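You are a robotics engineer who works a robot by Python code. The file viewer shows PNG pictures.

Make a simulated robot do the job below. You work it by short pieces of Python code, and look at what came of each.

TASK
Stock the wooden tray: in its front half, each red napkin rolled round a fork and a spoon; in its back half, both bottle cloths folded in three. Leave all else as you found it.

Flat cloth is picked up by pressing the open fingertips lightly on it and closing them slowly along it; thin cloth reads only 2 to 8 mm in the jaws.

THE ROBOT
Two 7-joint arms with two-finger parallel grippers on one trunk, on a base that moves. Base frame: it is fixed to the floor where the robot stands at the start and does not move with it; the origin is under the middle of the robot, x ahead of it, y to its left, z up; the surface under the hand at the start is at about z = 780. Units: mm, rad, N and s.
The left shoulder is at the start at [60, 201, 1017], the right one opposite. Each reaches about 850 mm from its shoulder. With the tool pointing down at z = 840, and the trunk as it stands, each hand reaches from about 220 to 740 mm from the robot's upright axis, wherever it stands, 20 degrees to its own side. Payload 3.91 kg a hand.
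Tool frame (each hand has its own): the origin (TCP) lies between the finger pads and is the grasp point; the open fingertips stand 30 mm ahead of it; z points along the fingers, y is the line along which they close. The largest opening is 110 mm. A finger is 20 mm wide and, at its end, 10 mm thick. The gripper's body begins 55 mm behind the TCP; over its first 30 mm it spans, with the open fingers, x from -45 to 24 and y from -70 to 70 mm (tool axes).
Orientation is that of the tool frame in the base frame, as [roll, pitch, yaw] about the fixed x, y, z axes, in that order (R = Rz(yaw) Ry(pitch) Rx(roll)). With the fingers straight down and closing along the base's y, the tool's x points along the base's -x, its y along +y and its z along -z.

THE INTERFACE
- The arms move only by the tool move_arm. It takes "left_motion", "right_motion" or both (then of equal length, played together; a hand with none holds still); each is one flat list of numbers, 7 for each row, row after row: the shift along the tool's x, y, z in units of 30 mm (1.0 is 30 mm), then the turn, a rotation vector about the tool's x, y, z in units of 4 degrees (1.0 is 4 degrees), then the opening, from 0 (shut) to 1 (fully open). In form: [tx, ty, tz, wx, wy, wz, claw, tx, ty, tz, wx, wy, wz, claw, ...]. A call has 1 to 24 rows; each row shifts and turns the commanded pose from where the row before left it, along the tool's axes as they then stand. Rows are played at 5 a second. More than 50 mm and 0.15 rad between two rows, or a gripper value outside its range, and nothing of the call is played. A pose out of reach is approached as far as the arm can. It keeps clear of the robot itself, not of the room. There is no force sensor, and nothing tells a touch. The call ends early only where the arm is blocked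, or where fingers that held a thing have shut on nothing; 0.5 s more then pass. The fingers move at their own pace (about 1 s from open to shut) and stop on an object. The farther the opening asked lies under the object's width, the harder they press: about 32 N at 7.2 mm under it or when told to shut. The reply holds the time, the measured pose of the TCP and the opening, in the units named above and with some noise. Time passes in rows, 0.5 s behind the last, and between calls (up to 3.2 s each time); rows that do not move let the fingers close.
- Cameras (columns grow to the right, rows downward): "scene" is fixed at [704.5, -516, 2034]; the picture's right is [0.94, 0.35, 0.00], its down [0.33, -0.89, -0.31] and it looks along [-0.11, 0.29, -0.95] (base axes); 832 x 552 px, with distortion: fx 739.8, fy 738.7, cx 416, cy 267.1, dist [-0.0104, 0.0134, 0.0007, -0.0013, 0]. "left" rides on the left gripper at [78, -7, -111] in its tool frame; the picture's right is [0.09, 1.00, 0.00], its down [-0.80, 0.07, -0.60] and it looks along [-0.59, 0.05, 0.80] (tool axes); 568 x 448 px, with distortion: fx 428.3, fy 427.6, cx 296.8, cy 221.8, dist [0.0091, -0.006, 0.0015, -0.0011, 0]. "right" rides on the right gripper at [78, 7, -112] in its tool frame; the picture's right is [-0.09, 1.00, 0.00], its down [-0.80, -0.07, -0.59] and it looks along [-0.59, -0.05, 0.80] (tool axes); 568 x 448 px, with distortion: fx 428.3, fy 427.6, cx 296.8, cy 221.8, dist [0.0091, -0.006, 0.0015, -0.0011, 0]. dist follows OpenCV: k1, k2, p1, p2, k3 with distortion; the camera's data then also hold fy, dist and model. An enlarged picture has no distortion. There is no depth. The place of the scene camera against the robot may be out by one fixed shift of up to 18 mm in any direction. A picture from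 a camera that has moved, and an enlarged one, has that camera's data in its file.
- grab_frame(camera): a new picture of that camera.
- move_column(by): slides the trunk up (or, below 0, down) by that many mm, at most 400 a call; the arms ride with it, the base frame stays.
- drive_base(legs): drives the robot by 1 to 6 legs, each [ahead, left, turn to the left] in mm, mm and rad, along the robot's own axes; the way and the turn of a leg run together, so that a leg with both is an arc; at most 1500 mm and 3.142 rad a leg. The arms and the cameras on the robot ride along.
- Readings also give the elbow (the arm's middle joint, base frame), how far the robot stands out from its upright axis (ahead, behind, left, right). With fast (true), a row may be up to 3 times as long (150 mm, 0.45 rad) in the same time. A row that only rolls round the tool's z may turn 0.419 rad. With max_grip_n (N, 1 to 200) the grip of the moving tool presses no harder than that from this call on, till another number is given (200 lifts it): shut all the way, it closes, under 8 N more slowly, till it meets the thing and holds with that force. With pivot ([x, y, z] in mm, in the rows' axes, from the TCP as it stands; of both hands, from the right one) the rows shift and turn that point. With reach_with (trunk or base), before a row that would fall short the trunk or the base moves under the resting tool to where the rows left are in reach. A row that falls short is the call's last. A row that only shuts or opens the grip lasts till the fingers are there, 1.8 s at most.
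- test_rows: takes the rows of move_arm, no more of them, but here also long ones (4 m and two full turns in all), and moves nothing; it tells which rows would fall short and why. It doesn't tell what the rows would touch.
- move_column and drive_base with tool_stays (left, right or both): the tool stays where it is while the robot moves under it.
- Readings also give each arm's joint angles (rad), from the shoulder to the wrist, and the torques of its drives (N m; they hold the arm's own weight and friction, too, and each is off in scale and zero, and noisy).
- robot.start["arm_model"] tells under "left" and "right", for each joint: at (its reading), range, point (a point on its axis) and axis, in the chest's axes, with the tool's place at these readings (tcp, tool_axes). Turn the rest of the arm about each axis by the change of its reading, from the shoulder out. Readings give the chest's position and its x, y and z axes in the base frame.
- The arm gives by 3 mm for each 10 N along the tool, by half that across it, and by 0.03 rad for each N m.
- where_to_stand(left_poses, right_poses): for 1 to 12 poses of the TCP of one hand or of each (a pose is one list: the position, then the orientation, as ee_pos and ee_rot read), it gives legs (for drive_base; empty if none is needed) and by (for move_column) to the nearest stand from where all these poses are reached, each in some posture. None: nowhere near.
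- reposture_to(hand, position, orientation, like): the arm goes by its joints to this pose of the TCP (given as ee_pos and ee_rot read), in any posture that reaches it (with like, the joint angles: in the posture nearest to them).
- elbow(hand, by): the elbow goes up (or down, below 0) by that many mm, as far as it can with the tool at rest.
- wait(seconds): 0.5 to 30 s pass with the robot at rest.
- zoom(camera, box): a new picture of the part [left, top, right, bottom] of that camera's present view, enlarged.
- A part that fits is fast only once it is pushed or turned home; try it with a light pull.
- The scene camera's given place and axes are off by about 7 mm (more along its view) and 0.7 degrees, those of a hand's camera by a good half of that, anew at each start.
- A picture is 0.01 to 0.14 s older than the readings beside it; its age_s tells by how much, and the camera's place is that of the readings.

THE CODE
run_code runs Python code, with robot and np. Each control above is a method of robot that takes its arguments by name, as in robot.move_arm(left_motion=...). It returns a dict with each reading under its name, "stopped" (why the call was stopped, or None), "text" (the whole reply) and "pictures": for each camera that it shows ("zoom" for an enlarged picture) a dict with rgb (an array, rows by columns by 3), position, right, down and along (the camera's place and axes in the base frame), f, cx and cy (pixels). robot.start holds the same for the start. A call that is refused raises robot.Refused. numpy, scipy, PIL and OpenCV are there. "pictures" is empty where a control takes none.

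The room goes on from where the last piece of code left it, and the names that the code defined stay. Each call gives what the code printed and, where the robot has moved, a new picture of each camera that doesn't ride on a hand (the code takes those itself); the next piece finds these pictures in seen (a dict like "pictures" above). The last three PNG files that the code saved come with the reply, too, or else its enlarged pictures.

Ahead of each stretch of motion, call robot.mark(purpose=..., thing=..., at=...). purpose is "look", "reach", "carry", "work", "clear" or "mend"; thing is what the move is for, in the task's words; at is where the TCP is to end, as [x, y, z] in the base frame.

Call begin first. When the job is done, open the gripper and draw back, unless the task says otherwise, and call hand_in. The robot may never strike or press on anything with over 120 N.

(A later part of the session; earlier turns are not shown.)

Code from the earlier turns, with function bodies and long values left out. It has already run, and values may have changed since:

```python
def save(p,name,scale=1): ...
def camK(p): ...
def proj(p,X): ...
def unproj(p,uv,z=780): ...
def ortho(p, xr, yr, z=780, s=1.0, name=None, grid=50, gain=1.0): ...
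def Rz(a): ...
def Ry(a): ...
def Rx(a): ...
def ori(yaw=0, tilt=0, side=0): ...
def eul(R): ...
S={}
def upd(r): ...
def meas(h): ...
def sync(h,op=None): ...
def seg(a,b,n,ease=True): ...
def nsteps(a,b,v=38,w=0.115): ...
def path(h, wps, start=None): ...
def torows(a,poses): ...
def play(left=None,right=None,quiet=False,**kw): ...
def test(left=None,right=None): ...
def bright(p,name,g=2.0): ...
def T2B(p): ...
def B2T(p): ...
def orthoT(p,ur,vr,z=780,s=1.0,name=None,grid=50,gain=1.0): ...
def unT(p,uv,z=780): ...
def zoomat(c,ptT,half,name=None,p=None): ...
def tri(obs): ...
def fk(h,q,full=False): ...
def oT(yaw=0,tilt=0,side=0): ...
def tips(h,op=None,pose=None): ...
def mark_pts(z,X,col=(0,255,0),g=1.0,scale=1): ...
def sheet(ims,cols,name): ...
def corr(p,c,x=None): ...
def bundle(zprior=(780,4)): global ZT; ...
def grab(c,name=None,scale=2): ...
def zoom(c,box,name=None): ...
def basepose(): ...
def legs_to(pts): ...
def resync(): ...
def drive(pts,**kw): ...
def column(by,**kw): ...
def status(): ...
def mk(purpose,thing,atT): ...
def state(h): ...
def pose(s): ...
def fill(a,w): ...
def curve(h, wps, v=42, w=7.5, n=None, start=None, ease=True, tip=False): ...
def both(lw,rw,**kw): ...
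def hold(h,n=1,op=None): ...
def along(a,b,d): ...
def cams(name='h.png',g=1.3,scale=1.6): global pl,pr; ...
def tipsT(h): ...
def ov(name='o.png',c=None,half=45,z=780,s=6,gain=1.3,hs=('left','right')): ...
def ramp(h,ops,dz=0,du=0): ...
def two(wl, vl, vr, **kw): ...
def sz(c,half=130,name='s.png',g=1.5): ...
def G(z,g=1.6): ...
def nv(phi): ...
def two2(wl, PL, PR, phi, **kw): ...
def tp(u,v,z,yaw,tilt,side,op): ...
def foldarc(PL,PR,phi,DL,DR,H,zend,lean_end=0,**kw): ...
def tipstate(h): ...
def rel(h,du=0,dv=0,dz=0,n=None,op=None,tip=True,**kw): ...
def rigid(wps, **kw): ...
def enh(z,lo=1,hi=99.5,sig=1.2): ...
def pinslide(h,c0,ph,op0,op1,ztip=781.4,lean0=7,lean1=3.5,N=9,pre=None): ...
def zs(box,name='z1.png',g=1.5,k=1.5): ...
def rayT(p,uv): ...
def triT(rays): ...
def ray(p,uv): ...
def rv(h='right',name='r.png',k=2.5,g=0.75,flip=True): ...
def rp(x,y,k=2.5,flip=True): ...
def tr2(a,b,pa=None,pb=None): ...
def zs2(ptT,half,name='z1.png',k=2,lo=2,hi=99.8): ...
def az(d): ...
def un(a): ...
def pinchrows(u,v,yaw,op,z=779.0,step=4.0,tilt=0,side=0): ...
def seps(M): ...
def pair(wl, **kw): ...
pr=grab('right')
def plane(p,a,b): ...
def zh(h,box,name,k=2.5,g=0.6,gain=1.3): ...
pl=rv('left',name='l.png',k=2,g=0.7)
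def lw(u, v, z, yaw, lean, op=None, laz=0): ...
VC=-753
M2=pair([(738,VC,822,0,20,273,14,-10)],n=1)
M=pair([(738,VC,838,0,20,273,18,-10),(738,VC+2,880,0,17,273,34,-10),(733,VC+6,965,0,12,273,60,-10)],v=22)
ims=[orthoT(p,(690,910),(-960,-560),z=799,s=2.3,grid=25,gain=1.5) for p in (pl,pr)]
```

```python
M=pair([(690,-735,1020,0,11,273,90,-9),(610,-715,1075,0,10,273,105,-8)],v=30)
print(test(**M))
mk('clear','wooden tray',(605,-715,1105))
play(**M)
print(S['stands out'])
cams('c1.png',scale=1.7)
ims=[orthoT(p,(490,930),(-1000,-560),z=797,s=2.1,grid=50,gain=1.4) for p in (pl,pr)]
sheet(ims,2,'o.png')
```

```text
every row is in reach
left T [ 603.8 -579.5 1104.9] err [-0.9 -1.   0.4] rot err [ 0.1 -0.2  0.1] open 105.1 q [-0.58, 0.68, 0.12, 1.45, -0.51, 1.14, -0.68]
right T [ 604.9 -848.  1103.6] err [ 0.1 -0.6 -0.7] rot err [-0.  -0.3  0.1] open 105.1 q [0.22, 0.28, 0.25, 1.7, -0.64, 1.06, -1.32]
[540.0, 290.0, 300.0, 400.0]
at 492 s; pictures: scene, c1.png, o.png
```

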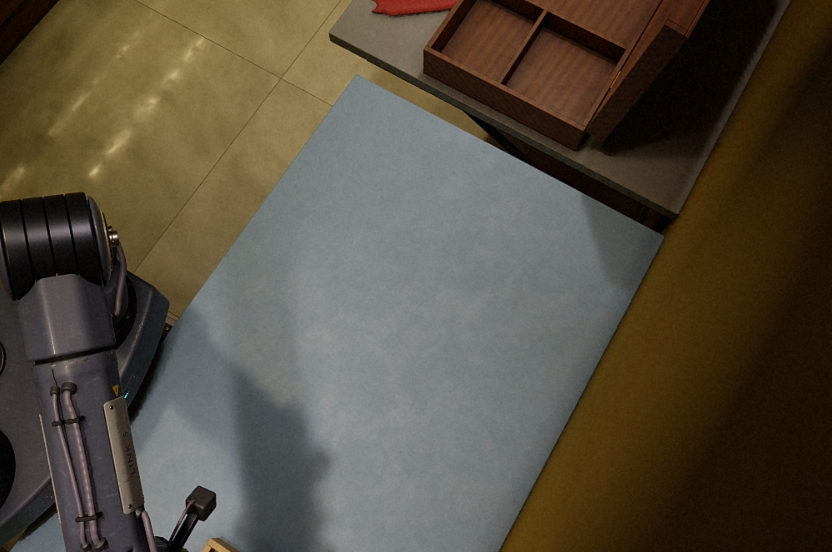

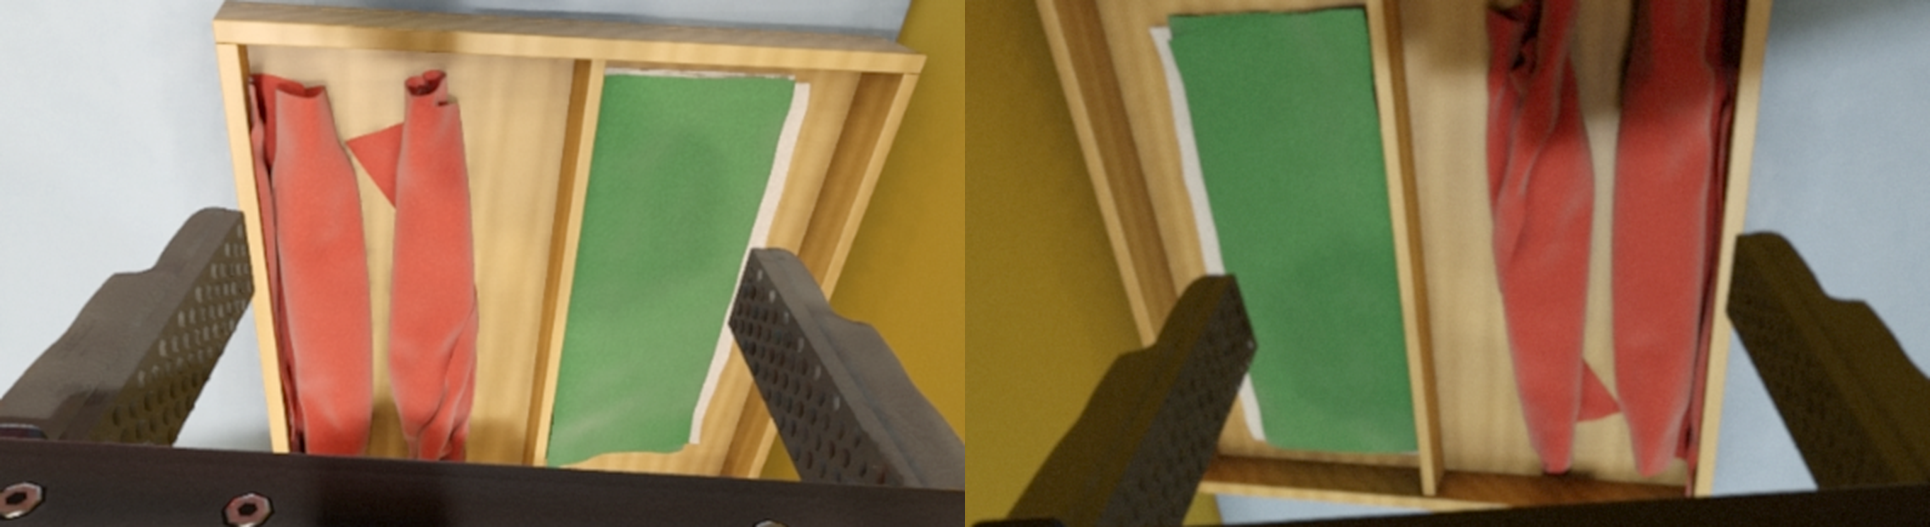

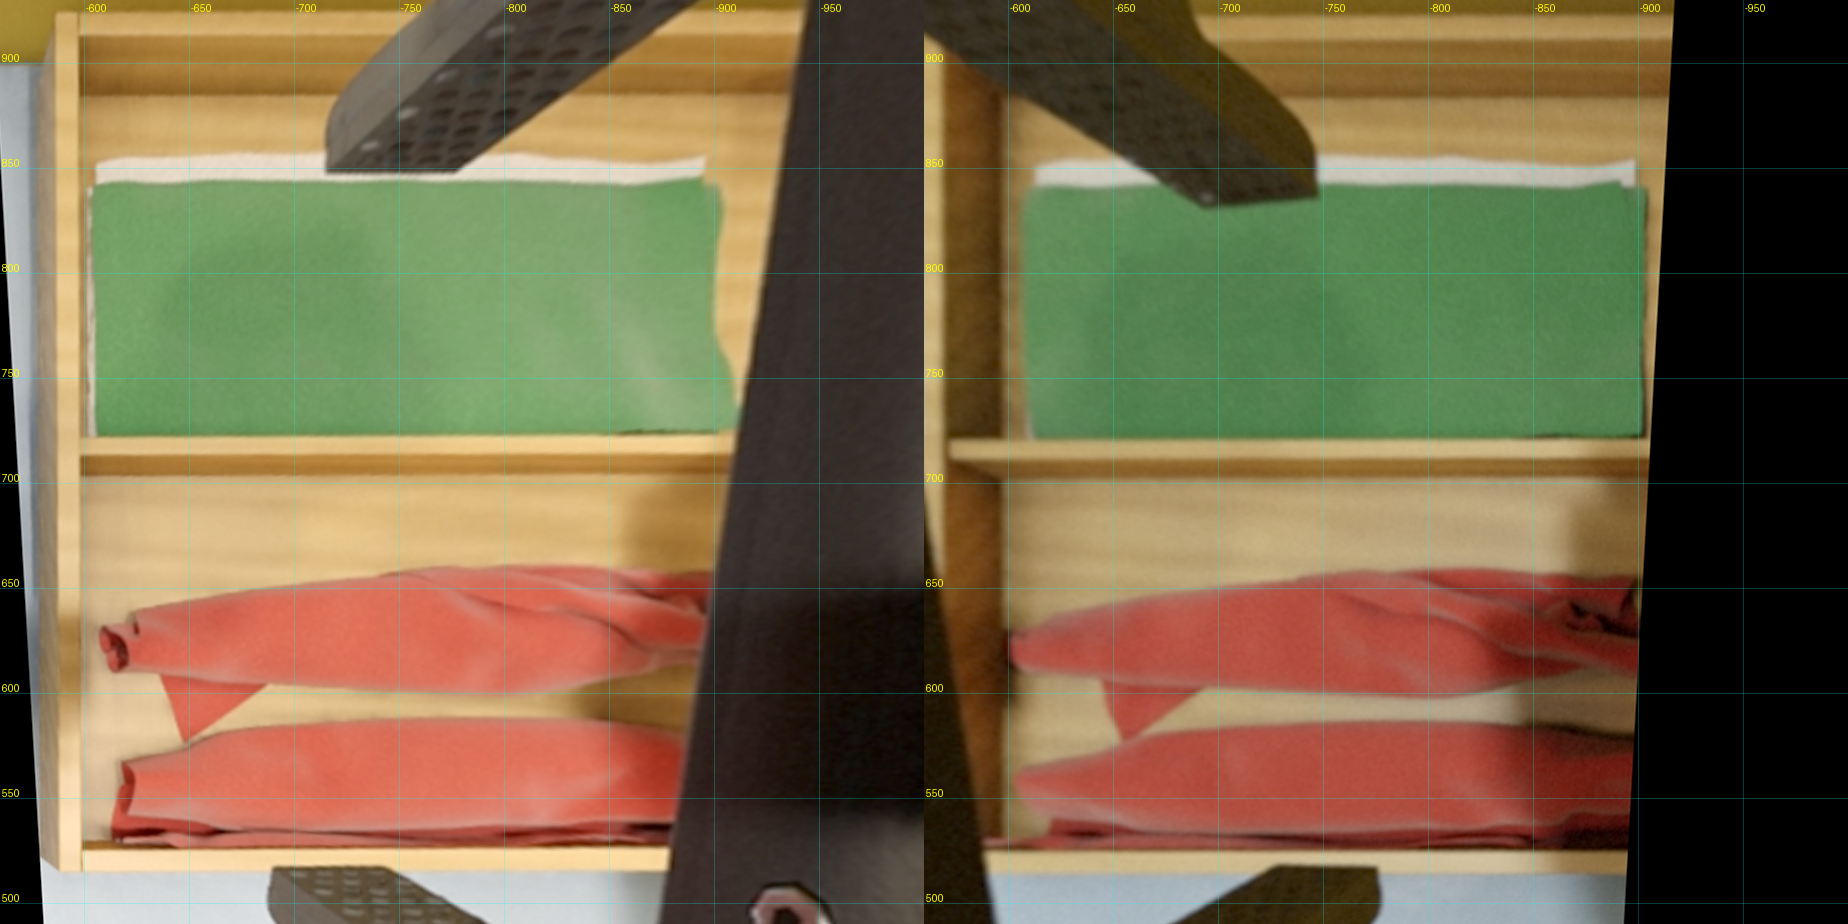

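Request:
hand_in()

```text
Handed in.
```

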